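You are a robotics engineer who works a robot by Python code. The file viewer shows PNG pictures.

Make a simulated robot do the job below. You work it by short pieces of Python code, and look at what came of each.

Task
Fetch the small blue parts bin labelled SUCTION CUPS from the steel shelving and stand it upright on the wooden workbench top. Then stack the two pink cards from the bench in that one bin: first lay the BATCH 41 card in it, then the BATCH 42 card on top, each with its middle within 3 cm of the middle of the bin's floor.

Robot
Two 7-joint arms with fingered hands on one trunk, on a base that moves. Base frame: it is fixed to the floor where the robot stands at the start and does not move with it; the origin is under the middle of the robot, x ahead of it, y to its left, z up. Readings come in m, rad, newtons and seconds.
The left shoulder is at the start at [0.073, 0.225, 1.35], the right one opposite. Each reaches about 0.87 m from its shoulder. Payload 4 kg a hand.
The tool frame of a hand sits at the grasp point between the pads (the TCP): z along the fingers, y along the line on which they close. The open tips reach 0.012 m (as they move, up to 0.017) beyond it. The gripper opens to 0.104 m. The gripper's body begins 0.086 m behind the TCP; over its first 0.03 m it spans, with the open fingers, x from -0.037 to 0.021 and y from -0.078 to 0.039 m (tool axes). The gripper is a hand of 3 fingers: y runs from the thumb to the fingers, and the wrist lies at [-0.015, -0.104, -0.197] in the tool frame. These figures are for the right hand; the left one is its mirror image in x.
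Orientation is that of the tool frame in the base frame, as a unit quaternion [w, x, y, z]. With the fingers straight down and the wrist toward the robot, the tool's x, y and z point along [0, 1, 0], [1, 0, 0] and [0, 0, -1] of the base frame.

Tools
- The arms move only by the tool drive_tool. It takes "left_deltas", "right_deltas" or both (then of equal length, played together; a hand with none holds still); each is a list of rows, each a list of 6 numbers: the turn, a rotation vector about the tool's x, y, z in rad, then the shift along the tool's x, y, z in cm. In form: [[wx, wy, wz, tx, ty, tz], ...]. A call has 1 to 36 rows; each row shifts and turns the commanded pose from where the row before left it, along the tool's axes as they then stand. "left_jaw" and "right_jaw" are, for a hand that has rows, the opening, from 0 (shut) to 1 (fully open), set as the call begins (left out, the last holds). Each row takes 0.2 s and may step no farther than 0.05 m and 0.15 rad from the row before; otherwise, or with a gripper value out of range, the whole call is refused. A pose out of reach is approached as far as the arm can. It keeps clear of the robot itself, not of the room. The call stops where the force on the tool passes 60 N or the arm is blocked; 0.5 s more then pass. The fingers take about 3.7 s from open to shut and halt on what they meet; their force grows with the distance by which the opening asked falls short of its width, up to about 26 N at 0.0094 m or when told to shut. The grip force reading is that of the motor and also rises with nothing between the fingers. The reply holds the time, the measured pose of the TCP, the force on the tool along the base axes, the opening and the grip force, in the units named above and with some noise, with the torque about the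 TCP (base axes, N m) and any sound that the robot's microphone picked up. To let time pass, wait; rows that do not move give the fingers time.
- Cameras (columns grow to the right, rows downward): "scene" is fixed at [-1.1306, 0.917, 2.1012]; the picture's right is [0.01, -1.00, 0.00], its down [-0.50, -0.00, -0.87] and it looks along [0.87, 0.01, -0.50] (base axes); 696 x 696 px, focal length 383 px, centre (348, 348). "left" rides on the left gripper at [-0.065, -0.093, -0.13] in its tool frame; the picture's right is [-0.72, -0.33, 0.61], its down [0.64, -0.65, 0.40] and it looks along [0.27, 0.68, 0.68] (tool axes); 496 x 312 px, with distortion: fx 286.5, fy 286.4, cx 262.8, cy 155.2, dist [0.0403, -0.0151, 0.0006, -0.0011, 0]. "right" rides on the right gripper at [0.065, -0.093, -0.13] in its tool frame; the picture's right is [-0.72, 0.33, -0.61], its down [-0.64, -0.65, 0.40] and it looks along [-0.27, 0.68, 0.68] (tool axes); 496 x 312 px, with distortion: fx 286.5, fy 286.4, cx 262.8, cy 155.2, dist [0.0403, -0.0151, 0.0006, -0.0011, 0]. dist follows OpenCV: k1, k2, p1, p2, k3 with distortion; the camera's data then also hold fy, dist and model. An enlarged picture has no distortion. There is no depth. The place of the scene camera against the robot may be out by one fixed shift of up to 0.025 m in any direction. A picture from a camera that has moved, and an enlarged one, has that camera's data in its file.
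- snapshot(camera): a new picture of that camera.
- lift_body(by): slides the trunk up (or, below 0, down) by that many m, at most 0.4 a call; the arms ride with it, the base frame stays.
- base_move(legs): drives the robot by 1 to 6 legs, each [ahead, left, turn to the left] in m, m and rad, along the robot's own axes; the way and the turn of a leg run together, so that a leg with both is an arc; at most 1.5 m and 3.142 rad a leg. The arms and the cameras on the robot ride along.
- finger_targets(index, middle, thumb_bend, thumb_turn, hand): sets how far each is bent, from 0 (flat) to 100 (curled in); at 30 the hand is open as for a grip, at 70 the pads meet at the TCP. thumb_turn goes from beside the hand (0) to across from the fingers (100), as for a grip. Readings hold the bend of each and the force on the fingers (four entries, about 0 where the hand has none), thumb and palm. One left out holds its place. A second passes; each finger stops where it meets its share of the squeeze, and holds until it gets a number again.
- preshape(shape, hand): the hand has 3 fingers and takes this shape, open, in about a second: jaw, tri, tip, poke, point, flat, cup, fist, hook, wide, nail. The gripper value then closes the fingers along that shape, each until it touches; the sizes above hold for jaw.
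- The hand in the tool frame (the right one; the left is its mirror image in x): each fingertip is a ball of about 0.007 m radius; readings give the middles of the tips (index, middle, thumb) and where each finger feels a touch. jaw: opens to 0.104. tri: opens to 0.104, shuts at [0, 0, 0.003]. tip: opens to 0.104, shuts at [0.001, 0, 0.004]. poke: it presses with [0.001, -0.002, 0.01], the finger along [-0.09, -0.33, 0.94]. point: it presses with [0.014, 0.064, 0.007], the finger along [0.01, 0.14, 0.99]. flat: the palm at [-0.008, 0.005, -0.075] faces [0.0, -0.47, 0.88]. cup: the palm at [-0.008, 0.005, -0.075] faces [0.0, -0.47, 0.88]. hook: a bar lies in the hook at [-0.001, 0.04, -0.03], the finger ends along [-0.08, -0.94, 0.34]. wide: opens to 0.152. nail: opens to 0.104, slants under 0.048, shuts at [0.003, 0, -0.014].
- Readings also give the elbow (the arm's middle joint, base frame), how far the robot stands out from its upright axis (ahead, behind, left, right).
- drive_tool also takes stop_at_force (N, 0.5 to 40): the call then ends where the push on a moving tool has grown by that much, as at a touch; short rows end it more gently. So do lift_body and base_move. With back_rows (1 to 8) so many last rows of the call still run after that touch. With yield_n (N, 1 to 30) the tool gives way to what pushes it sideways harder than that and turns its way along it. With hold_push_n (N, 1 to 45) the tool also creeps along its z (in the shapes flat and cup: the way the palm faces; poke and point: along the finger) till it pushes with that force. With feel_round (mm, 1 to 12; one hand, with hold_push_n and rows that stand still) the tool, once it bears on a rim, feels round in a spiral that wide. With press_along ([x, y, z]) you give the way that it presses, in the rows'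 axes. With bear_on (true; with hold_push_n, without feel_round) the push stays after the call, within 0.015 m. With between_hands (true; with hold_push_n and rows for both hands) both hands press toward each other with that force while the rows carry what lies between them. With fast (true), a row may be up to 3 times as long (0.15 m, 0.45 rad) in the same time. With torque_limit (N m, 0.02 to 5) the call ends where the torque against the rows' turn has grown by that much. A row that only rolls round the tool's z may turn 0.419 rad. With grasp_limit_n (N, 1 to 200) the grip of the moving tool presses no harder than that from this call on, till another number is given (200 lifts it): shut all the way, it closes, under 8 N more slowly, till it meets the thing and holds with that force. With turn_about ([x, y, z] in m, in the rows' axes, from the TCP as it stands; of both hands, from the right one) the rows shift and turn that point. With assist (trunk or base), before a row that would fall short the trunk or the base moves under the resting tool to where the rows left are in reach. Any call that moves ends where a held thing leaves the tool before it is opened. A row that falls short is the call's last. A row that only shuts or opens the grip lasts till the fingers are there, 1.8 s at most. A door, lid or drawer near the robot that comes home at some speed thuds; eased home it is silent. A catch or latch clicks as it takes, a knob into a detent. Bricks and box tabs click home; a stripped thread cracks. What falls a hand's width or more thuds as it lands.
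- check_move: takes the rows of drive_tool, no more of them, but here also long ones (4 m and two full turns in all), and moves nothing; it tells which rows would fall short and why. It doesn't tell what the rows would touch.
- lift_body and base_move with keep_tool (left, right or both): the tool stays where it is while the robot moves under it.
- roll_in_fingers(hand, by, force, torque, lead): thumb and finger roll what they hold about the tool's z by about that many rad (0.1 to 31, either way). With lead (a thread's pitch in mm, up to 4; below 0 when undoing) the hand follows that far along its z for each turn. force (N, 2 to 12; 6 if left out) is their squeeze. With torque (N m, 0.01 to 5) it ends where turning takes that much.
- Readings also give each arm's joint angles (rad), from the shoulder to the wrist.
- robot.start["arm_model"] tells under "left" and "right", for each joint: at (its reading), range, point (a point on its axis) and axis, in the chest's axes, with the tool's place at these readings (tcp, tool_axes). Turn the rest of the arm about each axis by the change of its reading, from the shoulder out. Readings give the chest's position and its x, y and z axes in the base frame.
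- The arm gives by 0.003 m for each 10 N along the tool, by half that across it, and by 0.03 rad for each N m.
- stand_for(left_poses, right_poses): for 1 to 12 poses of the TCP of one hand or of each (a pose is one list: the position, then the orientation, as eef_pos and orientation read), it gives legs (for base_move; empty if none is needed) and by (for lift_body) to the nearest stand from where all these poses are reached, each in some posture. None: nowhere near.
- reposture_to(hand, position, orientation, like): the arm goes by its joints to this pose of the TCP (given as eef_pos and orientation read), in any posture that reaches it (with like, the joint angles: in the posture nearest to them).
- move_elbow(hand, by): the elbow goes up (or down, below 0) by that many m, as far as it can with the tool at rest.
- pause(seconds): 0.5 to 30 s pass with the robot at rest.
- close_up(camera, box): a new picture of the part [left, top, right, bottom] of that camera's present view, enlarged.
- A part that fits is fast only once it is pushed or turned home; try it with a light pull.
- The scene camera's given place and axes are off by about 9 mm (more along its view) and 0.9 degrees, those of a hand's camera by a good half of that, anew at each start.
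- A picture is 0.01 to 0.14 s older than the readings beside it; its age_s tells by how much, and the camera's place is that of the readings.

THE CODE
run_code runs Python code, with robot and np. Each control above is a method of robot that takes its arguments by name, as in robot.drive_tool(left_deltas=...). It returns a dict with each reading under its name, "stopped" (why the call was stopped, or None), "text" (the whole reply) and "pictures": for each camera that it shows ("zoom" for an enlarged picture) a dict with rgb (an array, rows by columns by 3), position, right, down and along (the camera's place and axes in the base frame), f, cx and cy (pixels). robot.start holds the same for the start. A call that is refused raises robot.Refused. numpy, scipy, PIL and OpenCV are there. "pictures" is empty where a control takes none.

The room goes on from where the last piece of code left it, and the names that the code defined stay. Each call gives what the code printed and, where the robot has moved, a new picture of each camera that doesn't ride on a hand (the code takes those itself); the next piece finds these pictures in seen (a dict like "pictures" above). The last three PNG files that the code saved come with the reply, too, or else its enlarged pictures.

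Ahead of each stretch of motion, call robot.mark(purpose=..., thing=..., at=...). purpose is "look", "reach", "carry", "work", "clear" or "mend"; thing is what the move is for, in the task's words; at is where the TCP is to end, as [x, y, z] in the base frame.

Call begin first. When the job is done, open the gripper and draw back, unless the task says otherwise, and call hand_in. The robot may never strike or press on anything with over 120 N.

Request:
begin()

```text
The code runs in /workdir/runs/start0.
time: 0.0
left_eef_pos: [0.3398, 0.1583, 1.6019]
left_orientation: [0.0, 0.707, 0.707, 0.0]
left_force: [-0.2, 0.2, -0.8]
left_moment: [-0.03, 0.0, 0.0]
left_grip_width: 0.1036
left_gripper_force: 0.1
left_shape: jaw
left_bend: [30.0, 30.0, 30.0, 97.0]
left_finger forces: [0.0, 0.0, 0.0, 0.1, 0.0, 0.0]
left_fingertips: [[-0.0056, 0.0577, 0.0031], [0.0112, 0.0589, 0.004], [-0.0003, -0.0594, 0.0017]]
left_joint angles: [0.157, 2.559, 0.867, 1.641, 2.381, -1.597, 0.78]
left_elbow: [0.0574, 0.3815, 1.6302]
right_eef_pos: [0.5443, -0.1378, 1.6824]
right_orientation: [-0.001, 0.707, 0.707, -0.001]
right_force: [0.2, -0.7, -0.2]
right_moment: [0.01, 0.0, 0.01]
right_grip_width: 0.1034
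right_gripper_force: 0.1
right_shape: jaw
right_bend: [30.0, 30.0, 30.0, 97.0]
right_finger forces: [0.0, 0.0, 0.0, 0.1, 0.1, 0.0]
right_fingertips: [[0.0064, 0.0575, 0.0025], [-0.0112, 0.0595, 0.0039], [0.0, -0.0588, 0.0022]]
right_joint angles: [2.271, 0.764, -0.88, 0.799, 1.314, -2.012, 0.513]
right_elbow: [0.3029, -0.2719, 1.6129]
trunk travel left (down, up): [-0.765, 0.175]
robot x, y, heading: [0.0003, -0.002, -0.004]
stands out: [0.621, 0.306, 0.463, 0.349]
chest position: [0.0028, 0.0006, 1.3479]
chest axes: [[1.0, 0.0, -0.0018], [0.0, 1.0, -0.0004], [0.0018, 0.0004, 1.0]]
at 0 s; pictures: scene
```

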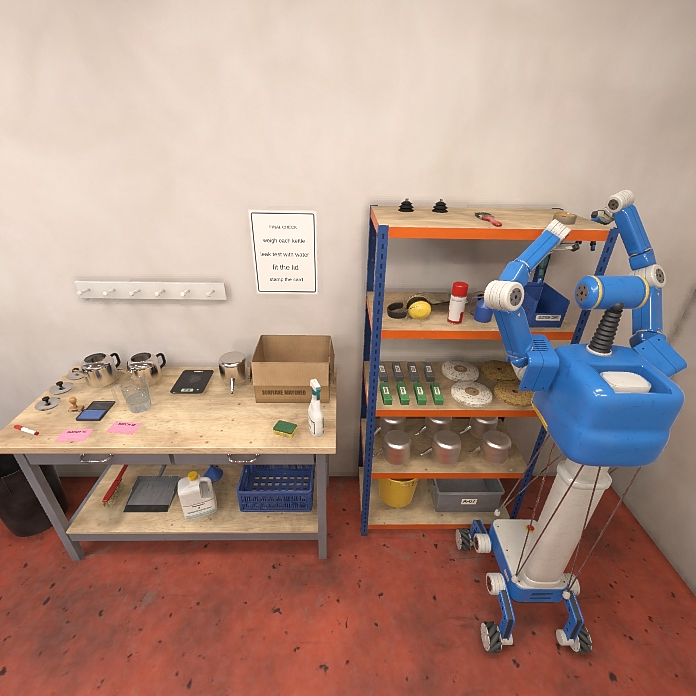

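```python
from PIL import Image
print(robot.start.keys())
print(robot.start['pictures']['scene'].keys())
print({k:v for k,v in robot.start['pictures']['scene'].items() if k!='rgb'})
print(robot.start['arm_model'])
def save(p,name):
    Image.fromarray(np.asarray(p['rgb']).astype(np.uint8)).save(name)
z1=robot.close_up(camera='scene',box=[470,240,590,360])
print(z1['text'])
z2=robot.close_up(camera='scene',box=[40,370,160,490])
z3=robot.close_up(camera='scene',box=[0,290,350,640])
save(z1['pictures']['zoom'],'a.png');save(z2['pictures']['zoom'],'b.png');save(z3['pictures']['zoom'],'c.png')
```

```text
dict_keys(['stopped', 'text', 'time', 'left_eef_pos', 'left_orientation', 'left_force', 'left_moment', 'left_grip_width', 'left_gripper_force', 'left_shape', 'left_bend', 'left_finger forces', 'left_fingertips', 'left_joint angles', 'left_elbow', 'right_eef_pos', 'right_orientation', 'right_force', 'right_moment', 'right_grip_width', 'right_gripper_force', 'right_shape', 'right_bend', 'right_finger forces', 'right_fingertips', 'right_joint angles', 'right_elbow', 'trunk travel left (down, up)', 'robot x, y, heading', 'stands out', 'chest position', 'chest axes', 'pictures', 'arm_model'])
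dict_keys(['position', 'right', 'down', 'along', 'f', 'cx', 'cy', 'age_s', 'rgb'])
{'position': array([-1.1306,  0.917 ,  2.1012]), 'right': array([ 0.0079, -1.    ,  0.    ]), 'down': array([-0.4977, -0.0039, -0.8673]), 'along': array([ 0.8673,  0.0069, -0.4977]), 'f': 382.7, 'cx': 348.0, 'cy': 348.0, 'age_s': 0.015}
{'left': {'at': [0.15778, 2.55865, 0.86691, 1.64113, 2.3808, -1.59698, 0.77946], 'range': [[-1.15192, 2.96706], [-0.40143, 2.56563], [-2.56563, 2.56563], [0.03491, 2.51327], [-2.86234, 2.86234], [-2.00713, 2.00713], [-3.00197, 3.00197]], 'point': [[0.0675, 0.1545, 0.0011], [0.0708, 0.2244, 0.0013], [0.0611, 0.2774, 0.0808], [0.0547, 0.3812, 0.2814], [0.1093, 0.3245, 0.3534], [0.2293, 0.1718, 0.4516], [0.2626, 0.1718, 0.4078]], 'axis': [[0.0005, -0.9552, -0.2959], [0.9873, -0.0465, 0.1519], [0.1013, -0.5524, -0.8274], [0.8319, 0.5032, -0.2341], [-0.5514, 0.7017, -0.4511], [-0.5592, -0.7122, -0.4243], [-0.6045, 0.0, 0.7966]], 'slides': [False, False, False, False, False, False, False], 'tcp': [0.3344, 0.1567, 0.2547], 'tool_axes': [[-0.0011, 1.0, -0.0008], [1.0, 0.0011, 0.0033], [0.0033, -0.0008, -1.0]]}, 'right': {'at': [2.2705, 0.76445, -0.87982, 0.79866, 1.31353, -2.01219, 0.51243], 'range': [[-1.15192, 2.96706], [-0.40143, 2.56563], [-2.56563, 2.56563], [0.03491, 2.51327], [-2.86234, 2.86234], [-2.00713, 2.00713], [-3.00197, 3.00197]], 'point': [[0.0676, -0.1555, 0.0009], [0.0833, -0.2155, 0.0334], [0.1489, -0.2403, 0.099], [0.2974, -0.272, 0.2664], [0.3531, -0.2505, 0.3548], [0.4339, -0.1544, 0.5325], [0.467, -0.1543, 0.4887]], 'axis': [[-0.0005, -0.9555, 0.2951], [0.6453, -0.2258, -0.7298], [0.6828, -0.258, 0.6835], [-0.7156, -0.4246, 0.5546], [0.3709, 0.4418, 0.8169], [0.3904, -0.8723, 0.2945], [0.6034, 0.0008, -0.7975]], 'slides': [False, False, False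, False, False, False, False], 'tcp': [0.5387, -0.139, 0.3355], 'tool_axes': [[0.0007, 1.0, 0.0015], [1.0, -0.0007, 0.0019], [0.0019, 0.0015, -1.0]]}}
5.80 times; it has an f, cx and cy of its own
at 0 s; pictures: a.png, b.png, c.png
```

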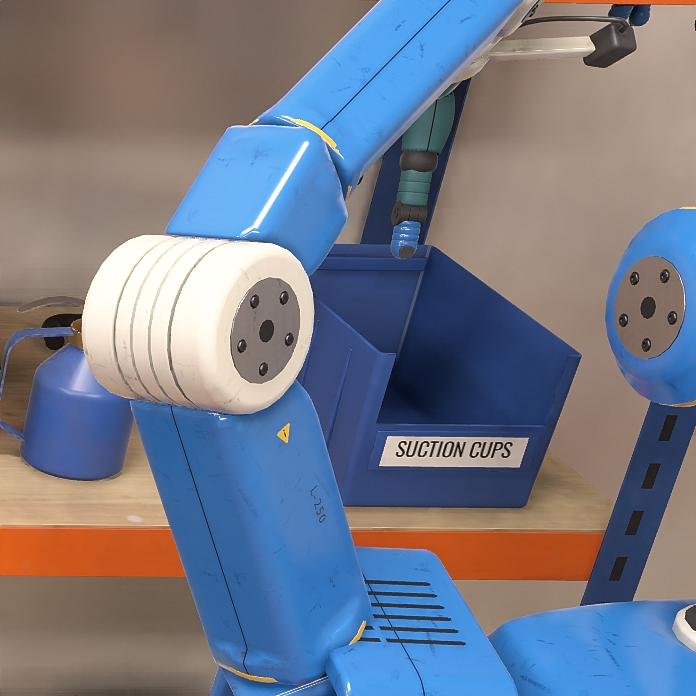

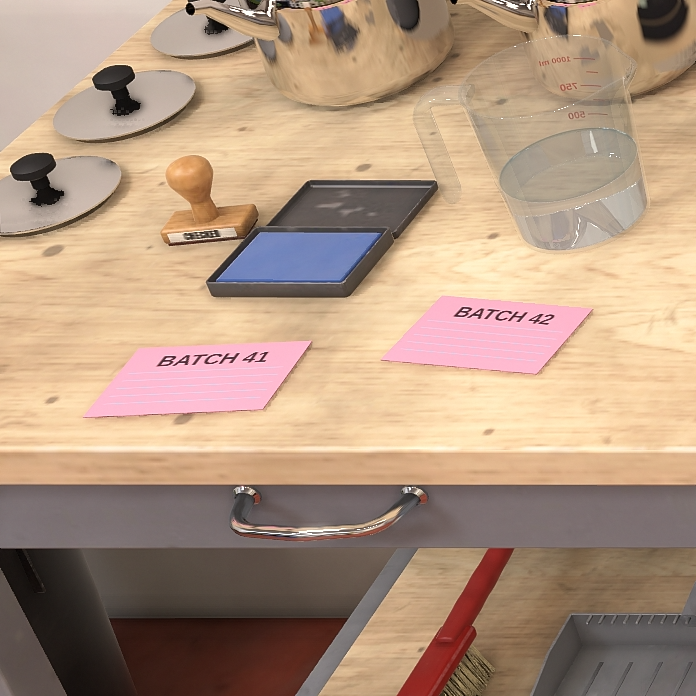

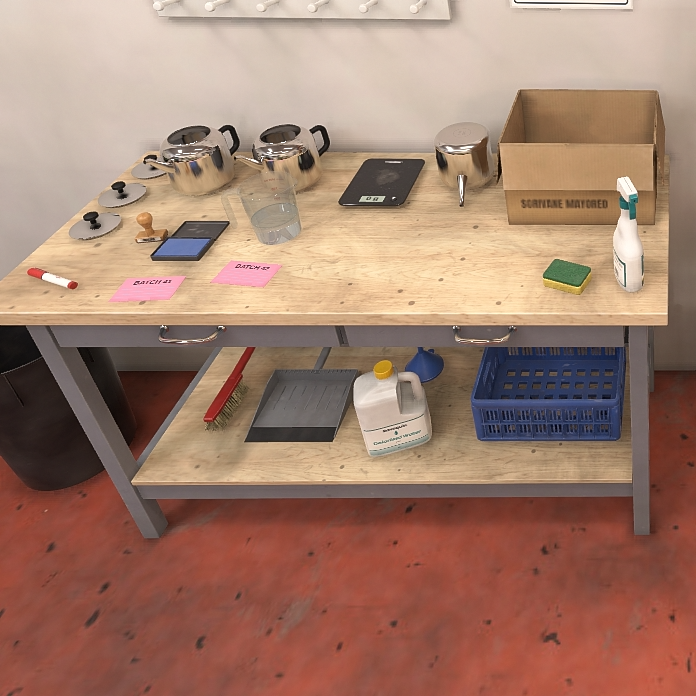

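```python
import cv2
from scipy.spatial.transform import Rotation as Rot
def ray(p,u,v):
    if p.get('dist') is not None:
        K=np.array([[p['f'],0,p['cx']],[0,p.get('fy',p['f']),p['cy']],[0,0,1]])
        x,y=cv2.undistortPoints(np.array([[[u,v]]],float),K,np.array(p['dist'],float))[0,0]
    else:
        x=(u-p['cx'])/p['f'];y=(v-p['cy'])/p['f']
    d=np.array(p['along'])+x*np.array(p['right'])+y*np.array(p['down'])
    return np.array(p['position']),d/np.linalg.norm(d)
def hit(p,u,v,val,ax=2):
    o,d=ray(p,u,v); return o+d*(val-o[ax])/d[ax]
def proj(p,P):
    q=np.array(P)-np.array(p['position'])
    c=np.array([q@p['right'],q@p['down'],q@p['along']])
    if p.get('dist') is not None:
        K=np.array([[p['f'],0,p['cx']],[0,p.get('fy',p['f']),p['cy']],[0,0,1]])
        return cv2.projectPoints(c.reshape(1,3),np.zeros(3),np.zeros(3),K,np.array(p['dist'],float))[0][0,0]
    return np.array([p['cx']+p['f']*c[0]/c[2],p['cy']+p['f']*c[1]/c[2]])
def tri(*obs):
    A=np.zeros((3,3));b=np.zeros(3);rs=[]
    for p,u,v in obs:
        o,d=ray(p,u,v);M=np.eye(3)-np.outer(d,d);A+=M;b+=M@o;rs.append((o,M))
    X=np.linalg.solve(A,b)
    return X,[np.linalg.norm(M@(X-o)) for o,M in rs]
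np.set_printoptions(precision=4,suppress=True,linewidth=150)
S0=robot.start['pictures']['scene']
Z1=z1['pictures']['zoom'];Z2=z2['pictures']['zoom'];Z3=z3['pictures']['zoom']
L0=robot.snapshot(camera='left')['pictures']['left'];R0=robot.snapshot(camera='right')['pictures']['right']
print({k:v for k,v in L0.items() if k!='rgb'})
print({k:v for k,v in R0.items() if k!='rgb'})
im=np.concatenate([L0['rgb'],R0['rgb']],0)
Image.fromarray(im).resize((992,1248),Image.LANCZOS).save('a.png')
print('bench legs',hit(Z3,152,538,0),hit(Z3,642,534,0))
print('shelf leg',hit(S0,364,535,0))
Z4=robot.close_up(camera='scene',box=[340,170,696,526])['pictures']['zoom'];save(Z4,'b.png')
Z5=robot.close_up(camera='scene',box=[340,350,686,696])['pictures']['zoom'];save(Z5,'c.png')
```

```text
{'position': array([0.2464, 0.0915, 1.7307]), 'right': array([-0.3257, -0.7206, -0.6122]), 'down': array([-0.6539,  0.6394, -0.4047]), 'along': array([ 0.683 ,  0.2684, -0.6793]), 'f': 286.5, 'cx': 262.8, 'cy': 155.2, 'fy': 286.4, 'dist': array([ 0.0403, -0.0151,  0.0006, -0.0011,  0.    ]), 'model': 'radial', 'age_s': 0.046}
{'position': array([ 0.4517, -0.0733,  1.811 ]), 'right': array([ 0.3259, -0.7199,  0.6129]), 'down': array([-0.6547, -0.6395, -0.403 ]), 'along': array([ 0.682 , -0.2699, -0.6797]), 'f': 286.5, 'cx': 262.8, 'cy': 155.2, 'fy': 286.4, 'dist': array([ 0.0403, -0.0151,  0.0006, -0.0011,  0.    ]), 'model': 'radial', 'age_s': 0.018}
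bench legs [0.1251 2.4493 0.    ] [0.1476 1.0689 0.    ]
shelf leg [0.2933 0.8331 0.    ]
at 0 s; pictures: a.png, b.png, c.png
```

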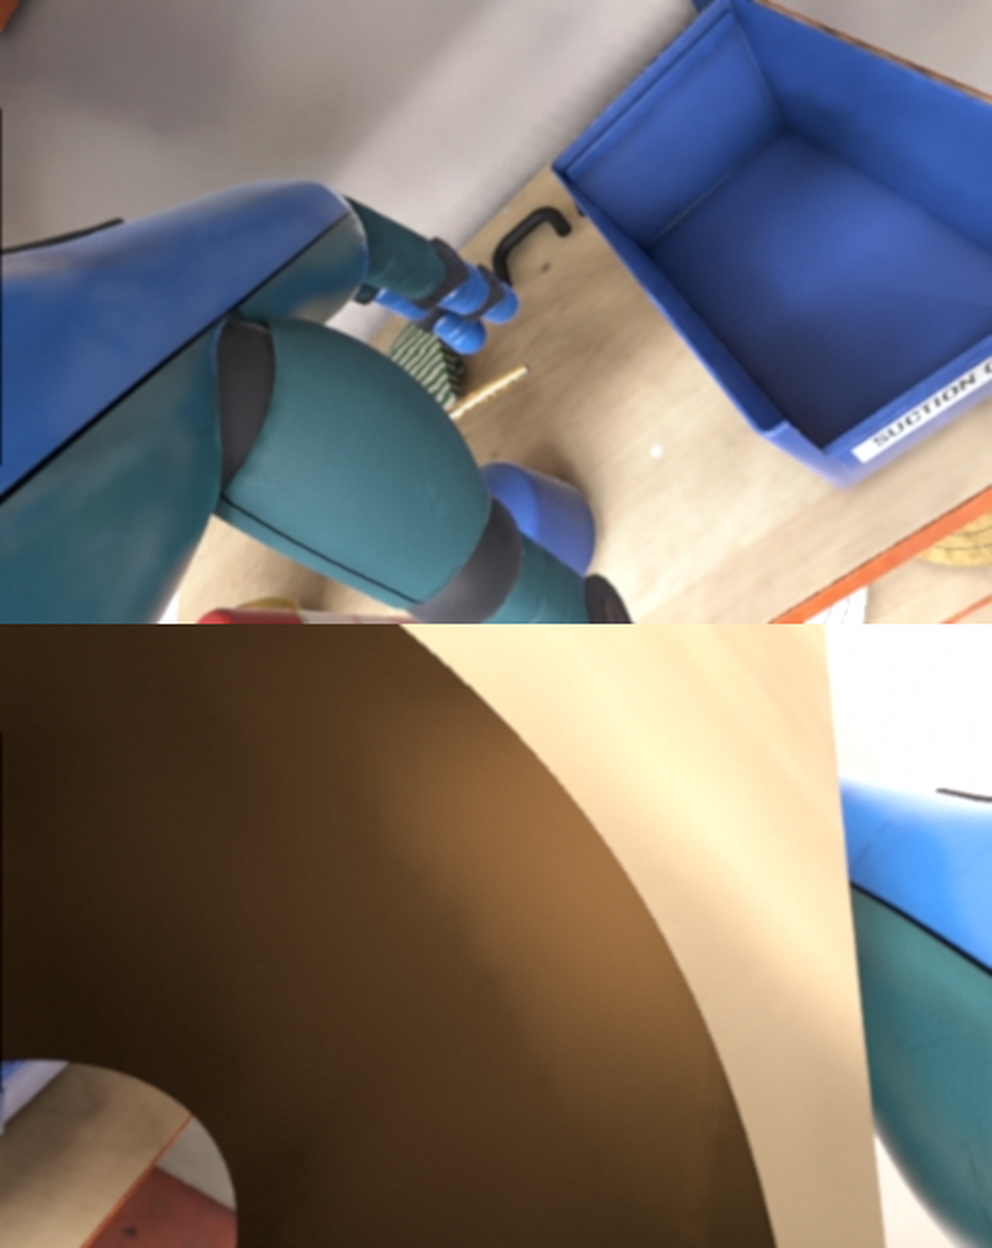

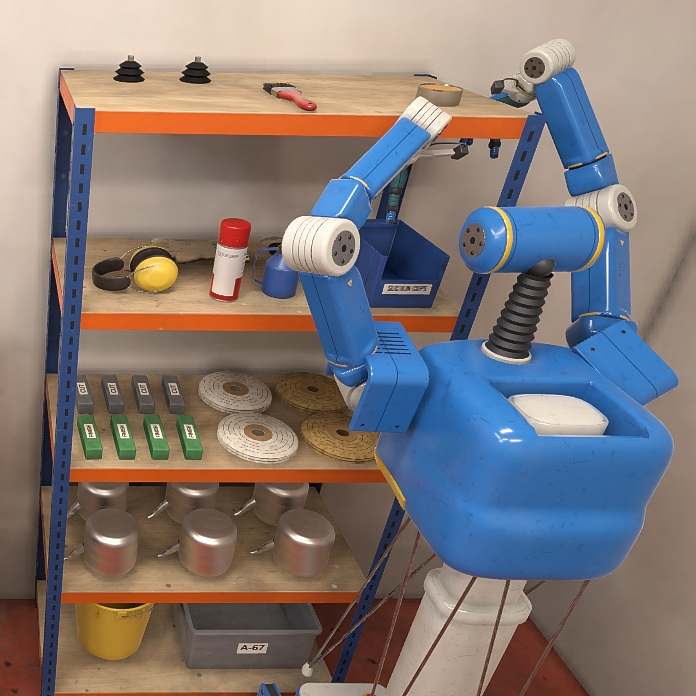

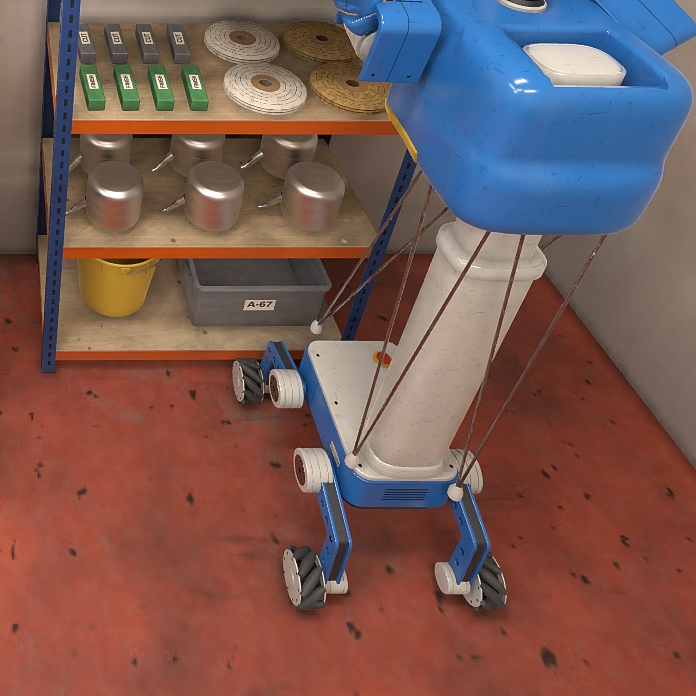

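```python
print('front-left top',tri((Z1,388,353),(L0,770/2,430/2)))
print('front-left bottom',tri((Z1,345,505),(L0,845/2,487/2)))
print('back-right top',tri((Z1,432,246),(L0,735/2,-5/2)))
print('label left top',tri((Z1,387,436),(L0,852/2,450/2)))
print('label left bot',tri((Z1,379,466),(L0,864/2,463/2)))
for P in [robot.start['left_eef_pos'],robot.start['right_eef_pos'],L0['position'],R0['position']]:
    print(P,proj(S0,P),proj(Z4,P))
Z6=robot.close_up(camera='scene',box=[530,175,646,291])['pictures']['zoom'];save(Z6,'a.png')
Z7=robot.close_up(camera='scene',box=[350,470,490,610])['pictures']['zoom'];save(Z7,'b.png')
```

```text
front-left top (array([0.3592, 0.1265, 1.4701]), [np.float64(0.01289839766908527), np.float64(0.012898397669085435)])
front-left bottom (array([0.3574, 0.1265, 1.3484]), [np.float64(0.015273705766648975), np.float64(0.015273705766648884)])
back-right top (array([ 0.6529, -0.0429,  1.442 ]), [np.float64(0.015949702111059654), np.float64(0.015949702111059668)])
label left top (array([0.3545, 0.1096, 1.4067]), [np.float64(0.01602310667638022), np.float64(0.016023106676380384)])
label left bot (array([0.3533, 0.11  , 1.3829]), [np.float64(0.016196777778617635), np.float64(0.016196777778617687)])
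[0.3398, 0.1583, 1.6019] [542.1333 273.4491] [395.1922 202.2293]
[0.5443, -0.1378, 1.6824] [595.1495 240.1047] [498.8558 137.0304]
[0.2464 0.0915 1.7307] [581.1304 247.4372] [471.4439 151.3679]
[ 0.4517 -0.0733  1.811 ] [602.1655 213.1722] [512.5742  84.3688]
at 0 s; pictures: a.png, b.png
```

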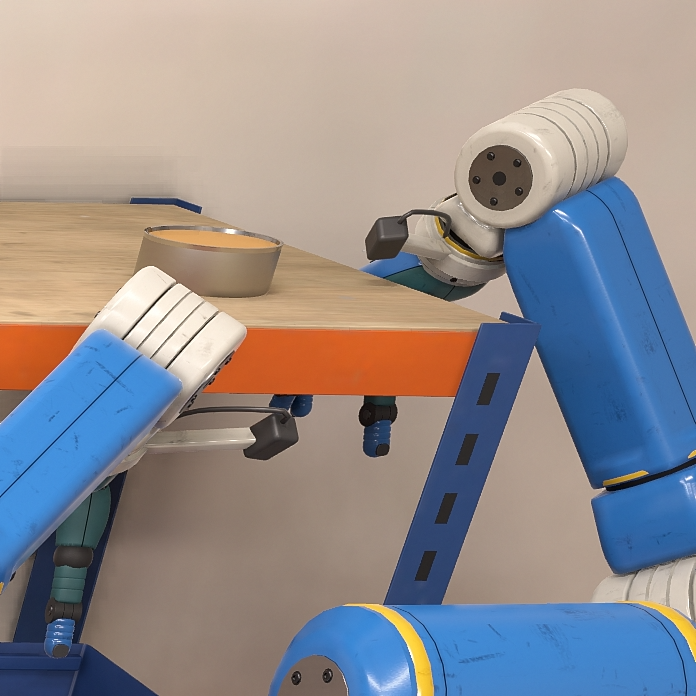

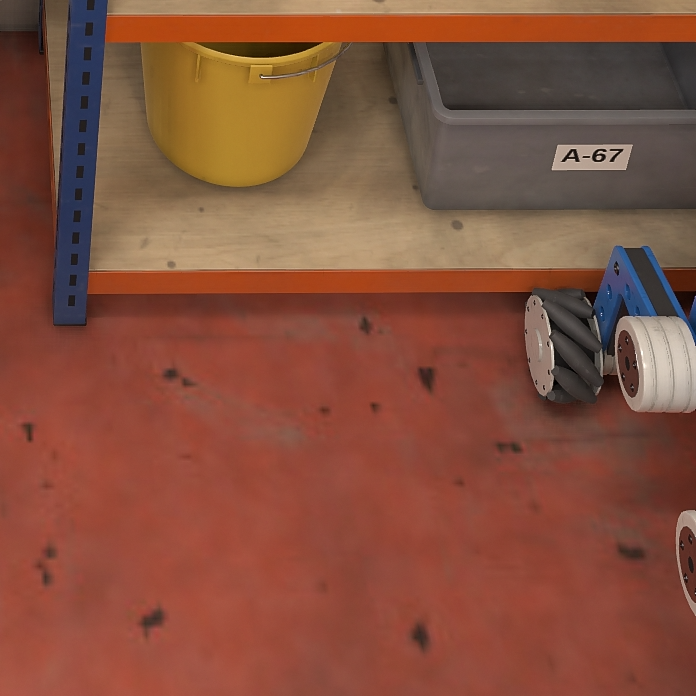

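```python
def Rq(q): return Rot.from_quat([q[1],q[2],q[3],q[0]]).as_matrix()
def qR(R):
    q=Rot.from_matrix(R).as_quat(); return [float(q[3]),float(q[0]),float(q[1]),float(q[2])]
def pose(r,h): return np.array(r[h+'_eef_pos']),Rq(r[h+'_orientation'])
def tips(r,h):
    p,R=pose(r,h); return np.array(r[h+'_fingertips'])@R.T+p
st=robot.start
for h in ['left','right']:
    for t in tips(st,h): print(h,t,proj(Z6,t),proj(Z1,t))
print(proj(Z6,L0['position']),proj(Z6,R0['position']))
for t in tips(st,'left'): print(proj(L0,t)*2)
print({k:v for k,v in Z6.items() if k!='rgb'})
LZ=robot.close_up(camera='left',box=[240,0,496,256])
print(LZ['text']);LZ=LZ['pictures']['zoom'];save(LZ,'a.png');print(LZ['rgb'].shape,{k:v for k,v in LZ.items() if k!='rgb'})
Z8=robot.close_up(camera='scene',box=[345,185,461,301])['pictures']['zoom'];save(Z8,'b.png')
Z9=robot.close_up(camera='scene',box=[260,440,390,570])['pictures']['zoom'];save(Z9,'c.png')
```

```text
left [0.3975 0.1527 1.5988] [ 43.5135 567.3049] [390.0862 171.3852]
left [0.3987 0.1695 1.5979] [ 17.8217 567.9576] [365.2502 172.0162]
left [0.2804 0.158  1.6002] [112.8507 623.7711] [457.1135 225.9703]
right [ 0.6018 -0.1314  1.6797] [338.4563 374.5637] [675.2035 -14.9353]
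right [ 0.6038 -0.149   1.6783] [360.215  375.8569] [696.2373 -13.6851]
right [ 0.4855 -0.1378  1.6804] [436.5866 414.8237] [770.0648  23.9836]
[306.9042 434.5709] [433.1256 228.9625]
[491.177  293.1682]
[460.2656 321.1373]
[618.8397 637.3061]
{'position': array([-1.1306,  0.917 ,  2.1012]), 'right': array([ 0.0079, -1.    ,  0.    ]), 'down': array([-0.4977, -0.0039, -0.8673]), 'along': array([ 0.8673,  0.0069, -0.4977]), 'f': 2296.4, 'cx': -1092.0, 'cy': 1038.0, 'age_s': 0.015}
1.23 times; it has an f, cx and cy of its own
(312, 496, 3) {'position': array([0.2464, 0.0915, 1.7307]), 'right': array([-0.3257, -0.7206, -0.6122]), 'down': array([-0.6539,  0.6394, -0.4047]), 'along': array([ 0.683 ,  0.2684, -0.6793]), 'f': 351.5, 'cx': 182.0, 'cy': 188.5, 'age_s': 0.046}
at 0 s; pictures: a.png, b.png, c.png
```

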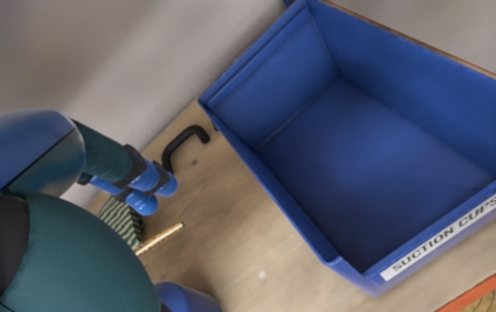

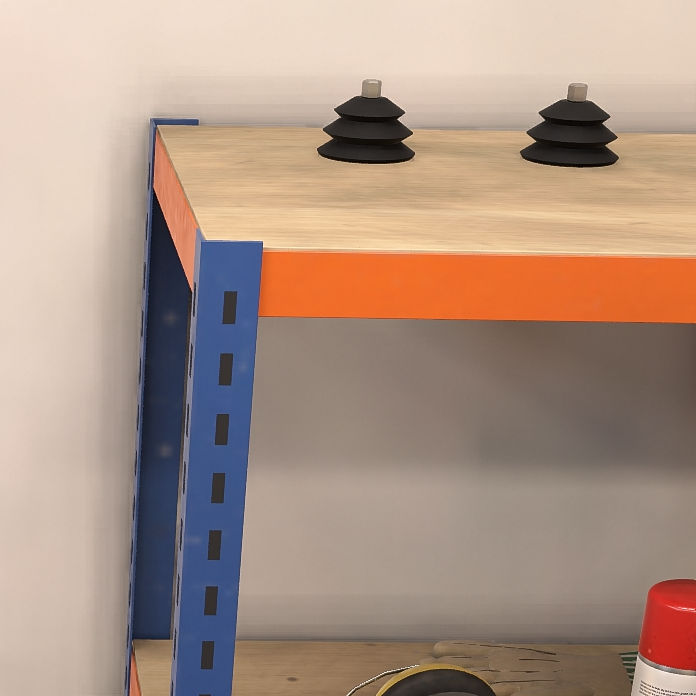

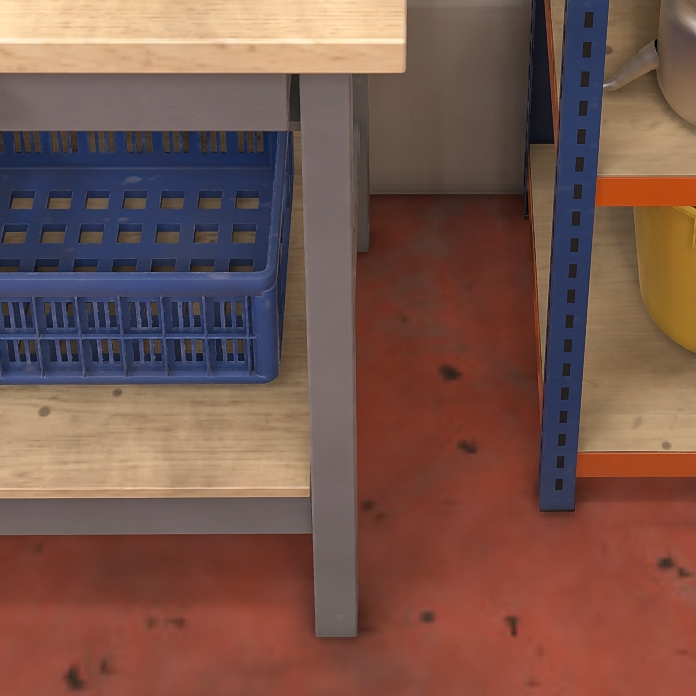

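```python
from scipy.optimize import least_squares
def corr(p,x):
    q=dict(p);Rc=Rot.from_rotvec(x[:3]).as_matrix()
    for k in ['right','down','along']: q[k]=Rc@np.array(p[k])
    q['position']=np.array(p['position'])+x[3:6];return q
tl=tips(st,'left');tr=tips(st,'right')
known=[(Z6,58,647,tl[2]),(Z6,376,447.5,tr[2]),(Z6,300,407,tr[1])]
def res(x,show=False):
    r=[]
    for p,u,v,P in known: r+=list((proj(corr(p,x),P)-[u,v])/2)
    yaw,xs,yl,yr,H,D=x[6:12]
    Y=Rot.from_rotvec([0,0,yaw]).as_matrix()
    for p,u,v,P in [(Z8,201,240,[xs,yl,H]),(Z9,540,511,[xs,yl,0]),(Z7,53,325,[xs,yl,0]),(Z6,540,324,[xs,yr,H]),(Z8,150,119,[xs+D,yl,H]),(Z6,178,198,[xs+D,yr,H])]:
        r+=list((proj(corr(p,x),Y@P)-[u,v])/1.5)
    # bench front edge: line along y
    xb,zb=x[12],0.88
    for p,u,v in [(Z9,400,72.5),(Z9,0,73),(Z2,0,485),(Z2,690,484)]:
        P=Y.T@hit(corr(p,x),u,v,zb);r.append((P[0]-xb)/0.002)
    r+=list(x[:3]/0.012)+list(x[3:6]/0.013)+[yaw/0.02]
    return np.array(r)
x0=np.array([0,0,0,0,0,0,0,.3,.84,-.08,1.79,.4,.1])
s=least_squares(res,x0);print(s.x,s.fun)
XC=s.x[:6]
C=lambda p:corr(p,XC)
print('front-left top',tri((C(Z1),388,353),(L0,770/2,430/2)))
print('front-left bottom',tri((C(Z1),345,505),(L0,845/2,487/2)))
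print('back-right top',tri((C(Z1),432,246),(L0,735/2,-5/2)))
print('label left top',tri((C(Z1),387,436),(L0,852/2,450/2)))
print('label left bot',tri((C(Z1),379,466),(L0,864/2,463/2)))
print('bench leg',hit(C(Z9),316,637,0),hit(C(Z9),358,637,0),hit(C(Z3),160,538,0),'rear',hit(C(Z9),369,252,0),'wall',hit(C(Z9),450,194,0))
print('right wall',hit(C(Z5),610,300,0),hit(C(Z5),696,410,0))
```

```text
[-0.0195 -0.0068 -0.0125 -0.001  -0.     -0.0059  0.0148  0.3182  0.7885 -0.1112  1.8007  0.4475  0.1019] [-0.0411  0.0997 -0.4084 -0.3797  0.4818  0.3375 -0.0346  0.3966 -0.3076 -0.1452  0.4348  0.1623 -0.0682 -0.2011 -0.0246 -0.375   0.0885  0.1185
  0.1031 -0.2056 -0.2262  0.3287 -1.6253 -0.5692 -1.0379 -0.0775 -0.0021 -0.4523  0.7382]
front-left top (array([0.3399, 0.1146, 1.5005]), [np.float64(0.0019303531048147824), np.float64(0.001930353104814841)])
front-left bottom (array([0.3417, 0.1136, 1.3789]), [np.float64(0.0020530640189880783), np.float64(0.002053064018988066)])
back-right top (array([ 0.5613, -0.02  ,  1.5018]), [np.float64(0.004828856984339493), np.float64(0.004828856984339271)])
label left top (array([0.3379, 0.0982, 1.4366]), [np.float64(0.0029184692184337684), np.float64(0.0029184692184337337)])
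label left bot (array([0.3373, 0.0982, 1.4129]), [np.float64(0.0027564677538145384), np.float64(0.002756467753814407)])
bench leg [0.16   1.0333 0.    ] [0.1604 0.9892 0.    ] [0.1413 2.3519 0.    ] rear [0.661 0.997 0.   ] wall [0.7559 0.8951 0.    ]
right wall [ 0.5869 -1.1024  0.    ] [ 0.2068 -1.0936  0.    ]
at 0 s; pictures: none, as the robot has not moved
```

```python
c1=C(Z1)
for n,(u,v) in dict(FLtop_out=(382,353),FLtop_in=(395,353),FRtop_out=(581,354),FRtop_in=(568,354),FLbot=(345,505),FRbot=(527,507),lipL=(377,424),lipR=(546,426)).items():
    print(n,hit(c1,u,v,0.339,0))
for n,(u,v) in dict(BRtop=(432,246),Btop=(335,244),FRtop=(581,354),FLtop=(382,353)).items(): print(n,hit(c1,u,v,1.501))
print('shelf edge',hit(c1,400,530,0.318,0),hit(c1,400,579,0.318,0),hit(c1,604,532,0.318,0))
print('top beam',hit(C(Z6),350,328,0.318,0),hit(C(Z6),350,395,0.318,0))
for n,(u,v) in dict(BLtop=(552,166),FLtop=(762,435),BRtop=(730,-8),Rtop=(992,103)).items(): print('L0',n,hit(L0,u/2,v/2,1.501))
for n,(u,v) in dict(floorBR=(787,131),floorBL=(650,248),floorR=(992,255),edge1=(775,620),edge2=(990,488),oil=(590,560)).items(): print('L0',n,hit(L0,u/2,v/2,1.379))
print('oilcan',hit(c1,72,480,1.377),hit(c1,125,462,1.377),hit(c1,20,462,1.377))
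# bench
for xb in [0.10,0.11,0.12,0.13]: print(xb,hit(C(Z9),406,41,xb,0),hit(C(Z9),406,72,xb,0))
zb=0.90
c2=C(Z2)
for n,cs in dict(c41=[(136,348),(312,341),(263,409),(84,417)],c42=[(443,296),(593,309),(537,374),(381,359)]).items():
    P=np.array([hit(c2,u,v,zb) for u,v in cs]);print(n,P,P.mean(0),[np.linalg.norm(P[i]-P[i-1]) for i in range(4)])
print('edge',hit(c2,0,452,zb),hit(c2,690,451,zb))
c3=C(Z3)
for n,(u,v) in dict(sponge=(543,283),jug=(280,243),jugR=(301,232),scaleFL=(339,206),scaleFR=(402,208),box=(508,224),pad=(198,261),padL=(151,261),marker=(77,287),corner=(668,317),backR=(668,155)).items(): print(n,hit(c3,u,v,zb))
Z10=robot.close_up(camera='scene',box=[50,400,150,460])['pictures']['zoom'];save(Z10,'a.png')
```

```text
FLtop_out [0.339  0.1215 1.5018]
FLtop_in [0.339  0.1122 1.502 ]
FRtop_out [ 0.339  -0.0211  1.5035]
FRtop_in [ 0.339  -0.0118  1.5034]
FLbot [0.339  0.1173 1.3811]
FRbot [ 0.339  -0.0182  1.3818]
lipL [0.339  0.1106 1.4467]
lipR [ 0.339  -0.0128  1.4472]
BRtop [ 0.5709 -0.0202  1.501 ]
Btop [0.5717 0.0581 1.501 ]
FRtop [ 0.3453 -0.0251  1.501 ]
FLtop [0.341  0.1204 1.501 ]
shelf edge [0.318  0.0831 1.3716] [0.318  0.0723 1.331 ] [ 0.318  -0.0676  1.3726]
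top beam [0.318  0.0117 1.7964] [ 0.318  -0.0018  1.7555]
L0 BLtop [0.5621 0.1197 1.501 ]
L0 FLtop [0.3386 0.1166 1.501 ]
L0 BRtop [ 0.5628 -0.0234  1.501 ]
L0 Rtop [ 0.3933 -0.0284  1.501 ]
L0 floorBR [ 0.5592 -0.0169  1.379 ]
L0 floorBL [0.5594 0.111  1.379 ]
L0 floorR [ 0.3972 -0.0234  1.379 ]
L0 edge1 [0.3057 0.1825 1.379 ]
L0 edge2 [0.3079 0.0613 1.379 ]
L0 oil [0.3851 0.2685 1.379 ]
oilcan [0.3833 0.3057 1.377 ] [0.4171 0.2541 1.377 ] [0.4141 0.3363 1.377 ]
0.1 [0.1    0.9408 0.903 ] [0.1    0.9407 0.8689]
0.11 [0.11   0.941  0.8933] [0.11   0.9409 0.8589]
0.12 [0.12   0.9412 0.8836] [0.12   0.9411 0.849 ]
0.13 [0.13   0.9414 0.874 ] [0.13   0.9412 0.839 ]
c41 [[0.1948 2.1708 0.9   ]
 [0.2052 2.0411 0.9   ]
 [0.1295 2.0346 0.9   ]
 [0.119  2.161  0.9   ]] [0.1621 2.1019 0.9   ] [np.float64(0.07649678120827795), np.float64(0.13015127361804293), np.float64(0.07589775440276536), np.float64(0.12684633767093842)]
c42 [[0.26   1.9678 0.9   ]
 [0.2465 1.8419 0.9   ]
 [0.1709 1.8499 0.9   ]
 [0.1856 1.977  0.9   ]] [0.2158 1.9091 0.9   ] [np.float64(0.07491698182815519), np.float64(0.12669082949838467), np.float64(0.07603570348340022), np.float64(0.12794251087415098)]
edge [0.082  2.1977 0.9   ] [0.0908 1.699  0.9   ]
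sponge [0.1956 1.2281 0.9   ]
jug [0.3261 1.8853 0.9   ]
jugR [0.3693 1.8538 0.9   ]
scaleFL [0.4783 1.8036 0.9   ]
scaleFR [0.4732 1.6391 0.9   ]
box [0.4118 1.3523 0.9   ]
pad [0.2569 2.0438 0.9   ]
padL [0.255  2.1516 0.9   ]
marker [0.1649 2.2603 0.9   ]
corner [0.0925 0.9402 0.9   ]
backR [0.7471 0.9552 0.9   ]
at 0 s; pictures: a.png
```

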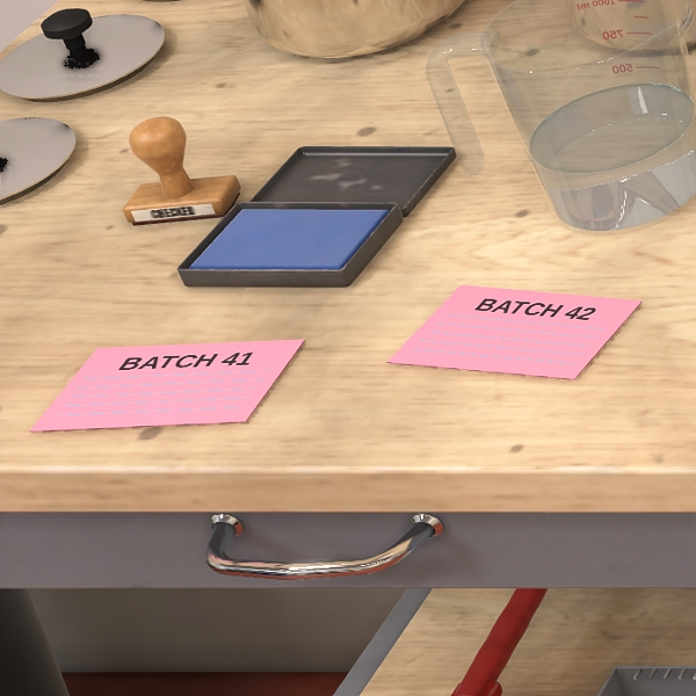

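```python
AM=robot.start['arm_model']
def fk(h,q,pts=False):
    m=AM[h];R=np.eye(3);t=np.zeros(3);P=[]
    for i in range(7):
        p=np.array(m['point'][i]);a=np.array(m['axis'][i]);a=a/np.linalg.norm(a)
        P.append(R@p+t)
        Ri=Rot.from_rotvec(a*(q[i]-m['at'][i])).as_matrix()
        t=t+R@(p-Ri@p);R=R@Ri
    out=(R@np.array(m['tcp'])+t,R@np.array(m['tool_axes']).T)
    return out+(np.array(P),) if pts else out
def ik(h,p,R,chest,q0,w=0.01):
    rg=np.array(AM[h]['range']);q0=np.clip(q0,rg[:,0]+1e-3,rg[:,1]-1e-3)
    def f(q):
        pp,RR=fk(h,q)
        return np.r_[(pp+chest-p)*10,Rot.from_matrix(RR@R.T).as_rotvec()*2,w*(q-q0),0.02*((q-rg.mean(1))/(rg[:,1]-rg[:,0])*2)**3]
    s=least_squares(f,q0,bounds=(rg[:,0],rg[:,1]));return s.x,np.linalg.norm(s.fun[:6])
def frame(z,y):
    z=np.array(z,float);z/=np.linalg.norm(z);y=np.array(y,float);y-=z*(y@z);y/=np.linalg.norm(y)
    return np.c_[np.cross(y,z),y,z]
d2r=np.pi/180
Rz=lambda a:Rot.from_rotvec([0,0,a*d2r]).as_matrix()
Ry=lambda a:Rot.from_rotvec([0,a*d2r,0]).as_matrix()
Rx=lambda a:Rot.from_rotvec([a*d2r,0,0]).as_matrix()
Rdown=frame([0,0,-1],[1,0,0])
Rbin=lambda pit:Ry(pit)@frame([1,0,0],[0,1,0])
RB=lambda pit,yaw=0:Rz(yaw)@Ry(pit)@frame([1,0,0],[0,0,-1])
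def sols(h,p,R,chest,n=25):
    rg=np.array(AM[h]['range']);rs=np.random.RandomState(0);out=[]
    for i in range(n):
        q,e=ik(h,np.array(p),R,np.array(chest),rs.uniform(rg[:,0],rg[:,1]),w=0)
        if e<0.01 and not any(np.abs(q-o).max()<0.3 for o in out): out.append(q)
    for q in out: print('   ',q.round(2),'elbow',(fk(h,q,True)[2][3]+chest).round(2))
print('L bin');sols('left',[0.44,0.117,1.47],Rbin(50),[-0.22,-0.1,1.45])
print('L place');sols('left',[0.22,1.69,0.995],Rbin(50),[-0.42,1.5,1.35])
print('L slide0');sols('left',[0.16,2.12,0.91],Rdown,[-0.42,1.9,1.35])
print('L slide1');sols('left',[0.125,2.05,0.91],Rz(-85)@Rdown,[-0.42,1.9,1.35])
print('R pinch');sols('right',[0.06,2.05,0.90],RB(0,10),[-0.42,1.9,1.35])
print('R lay');sols('right',[0.21,1.62,0.96],RB(33,0),[-0.42,1.9,1.35])
```

```text
L bin
    [ 2.15  0.99 -1.89  1.7  -1.83  1.59 -0.31] elbow [0.09 0.25 1.67]
    [ 2.03  1.02 -1.72  1.7   1.22 -1.7   2.8 ] elbow [0.1  0.26 1.64]
    [ 1.15 -0.2   0.3   1.68 -1.06 -1.88  1.26] elbow [0.14 0.01 1.33]
    [ 1.16 -0.23  0.34  1.68  2.05  1.85 -1.89] elbow [ 0.14 -0.    1.34]
L place
    [ 1.52  0.59 -2.06  1.58 -2.28  1.42  0.29] elbow [-0.02  1.79  1.36]
    [ 0.37  0.   -0.28  1.56 -0.73 -1.55  2.09] elbow [-0.21  1.71  1.06]
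    [ 1.59  0.55 -2.16  1.58  0.93 -1.36 -2.8 ] elbow [-0.02  1.77  1.38]
    [ 0.35 -0.08 -0.2   1.56  2.32  1.49 -1.12] elbow [-0.22  1.68  1.06]
L slide0
    [ 0.89  1.01 -1.4   1.71 -2.66  0.84 -1.77] elbow [-0.13  2.35  1.26]
    [ 0.57  0.9  -0.95  1.7   0.44 -0.97  1.04] elbow [-0.18  2.34  1.19]
L slide1
    [ 1.58  0.67 -2.48  1.37 -2.62 -0.52 -2.24] elbow [-0.03  2.22  1.38]
    [ 0.96  0.9  -1.38  1.38 -1.13  0.73  1.94] elbow [-0.1   2.32  1.26]
    [ 0.63  0.74 -0.81  1.37  1.56 -1.07 -1.11] elbow [-0.15  2.3   1.17]
    [ 1.56 -0.27  2.44  1.37  2.07  1.44  0.6 ] elbow [-0.05  1.98  1.3 ]
R pinch
    [ 1.26 -0.14 -2.1   1.33 -2.84  1.3   2.27] elbow [-0.07  1.8   1.22]
    [ 0.18 -0.14 -1.04  1.33  2.39  1.04  1.17] elbow [-0.28  1.75  1.05]
    [ 0.55 -0.01 -1.41  1.34 -0.41 -1.26 -1.61] elbow [-0.18  1.72  1.08]
R lay
    [ 1.03  1.07 -1.45  1.62 -2.08  0.9   0.98] elbow [-0.12  1.45  1.3 ]
    [ 0.5  -0.27  0.58  1.6   2.83  1.56 -0.42] elbow [-0.19  1.76  1.08]
    [ 1.05  1.07 -1.48  1.62  1.07 -0.88 -2.15] elbow [-0.11  1.45  1.3 ]
    [ 0.44 -0.18  0.45  1.6  -0.21 -1.59  2.82] elbow [-0.19  1.73  1.07]
    [ 1.69 -0.33  2.47  1.61  2.09  0.85 -1.28] elbow [-0.06  1.85  1.33]
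at 0 s; pictures: none, as the robot has not moved
```

```python
from scipy.interpolate import PchipInterpolator
from scipy.spatial.transform import RotationSpline, Slerp
cur=robot.start
def path(p0,R0,wps,n=None,vs=0.035,vr=0.11,ease=True):
    Ps=np.array([p0]+[np.array(w[0],float) for w in wps]);Rs=[R0]+[w[1] for w in wps]
    d=[max(np.linalg.norm(Ps[i+1]-Ps[i])/vs,Rot.from_matrix(Rs[i].T@Rs[i+1]).magnitude()/vr,1e-3) for i in range(len(wps))]
    s=np.r_[0,np.cumsum(d)]
    if n is None: n=int(np.ceil(s[-1]))+(2 if ease else 0)
    w=np.ones(n)
    if ease and n>=4: w[0]=w[-1]=.35;w[1]=w[-2]=.75
    u=np.clip(np.cumsum(w)/w.sum()*s[-1],0,s[-1])
    pi=PchipInterpolator(s,Ps)(u) if len(wps)>1 else Ps[0]+np.outer(u/s[-1],Ps[1]-Ps[0])
    Ri=Slerp(s,Rot.from_matrix(np.array(Rs)))(u).as_matrix()
    return list(zip(pi,Ri))
def torows(p0,R0,poses):
    rows=[];p,R=p0,R0
    for pn,Rn in poses:
        rows.append([float(x) for x in np.r_[Rot.from_matrix(R.T@Rn).as_rotvec(),R.T@(pn-p)*100]]);p,R=pn,Rn
    return rows
def plan(h,wps,**k):
    p0,R0=pose(cur,h);rows=torows(p0,R0,path(p0,R0,wps,**k));a=np.array(rows)
    print(h,'rows',len(rows),'max step',np.linalg.norm(a[:,3:],axis=1).max().round(2),'turn',np.linalg.norm(a[:,:3],axis=1).max().round(3))
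    return rows
def show(r,hs=('left','right')):
    global cur
    cur=r
    print('t',r['time'],'stopped',r['stopped'],'base',r['robot x, y, heading'],'chest',r['chest position'])
    for h in hs:
        p,R=pose(r,h)
        print(h,p,'z',R[:,2].round(3),'y',R[:,1].round(3),'F',r[h+'_force'],'M',r[h+'_moment'],'w',r[h+'_grip_width'],'gf',r[h+'_gripper_force'],'ff',r[h+'_finger forces'],'q',r[h+'_joint angles'],'elbow',r[h+'_elbow'])
    known=set(robot.start.keys())
    for l in r['text'].split('\n'):
        if l.split(':')[0] not in known: print('  >',l)
    return r
ax=np.array([1,0,-1])/2**.5
Rs=lambda a:Rot.from_rotvec(ax*a*d2r).as_matrix()@Rdown
rr=plan('right',[([0.541,-0.16,1.694],Rdown),([0.53,-0.23,1.695],Rdown),([0.47,-0.33,1.50],Rs(80)),([0.40,-0.33,1.17],RB(20,0))],n=36)
print(robot.check_move(right_deltas=rr)['text'])
```

```text
right rows 36 max step 3.72 turn 0.101
right hand would fall short: row 28, 29, 30, 31, 32, 33, 34, 35 (row 28: joint 2, 4 at its end (1 is at the shoulder); short by 0.022 m and 0.105 rad; the last pose is in reach with the trunk moved by 0.15 m; with assist the robot looks for a place from which the rows are in reach)
right fingertips at the last pose, as now bent (base frame): [[0.383, -0.336, 1.114], [0.383, -0.319, 1.113], [0.422, -0.33, 1.225]]
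at 0 s; pictures: scene
```

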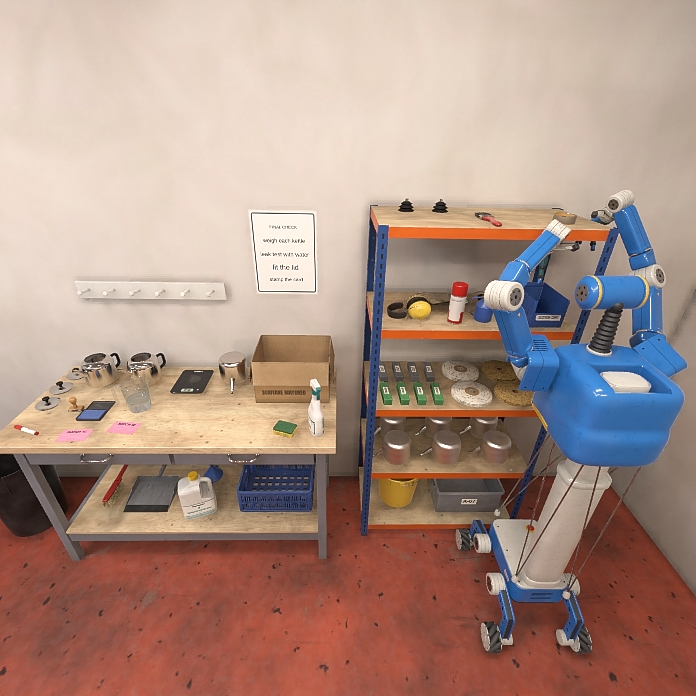

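```python
for e,pit in [([0.52,-0.36,1.10],20),([0.50,-0.33,1.08],25)]:
    rr=plan('right',[([0.541,-0.16,1.694],Rdown),([0.535,-0.23,1.695],Rdown),([0.53,-0.33,1.48],Rs(75)),(e,RB(pit,0))],n=34)
    print(robot.check_move(right_deltas=rr)['text'])
```

```text
right rows 34 max step 3.92 turn 0.108
right hand would fall short: row 27, 28, 29, 30, 31, 32, 34 (row 27: joint 2, 7 at its end (1 is at the shoulder); short by 0.024 m and 0.105 rad; another posture of the arm reaches the last pose; with assist the robot looks for a place from which the rows are in reach)
right fingertips at the last pose, as now bent (base frame): [[0.503, -0.365, 1.045], [0.504, -0.348, 1.043], [0.542, -0.36, 1.155]]
right rows 34 max step 3.93 turn 0.108
right hand would fall short: row 25, 27, 28, 29, 30, 31, 32, 33 (row 25: joint 7 at its end (1 is at the shoulder); short by 0.017 m and 0.087 rad; another posture of the arm reaches the last pose; with assist the robot looks for a place from which the rows are in reach)
right fingertips at the last pose, as now bent (base frame): [[0.478, -0.335, 1.026], [0.479, -0.318, 1.025], [0.526, -0.329, 1.133]]
at 0 s; pictures: scene
```

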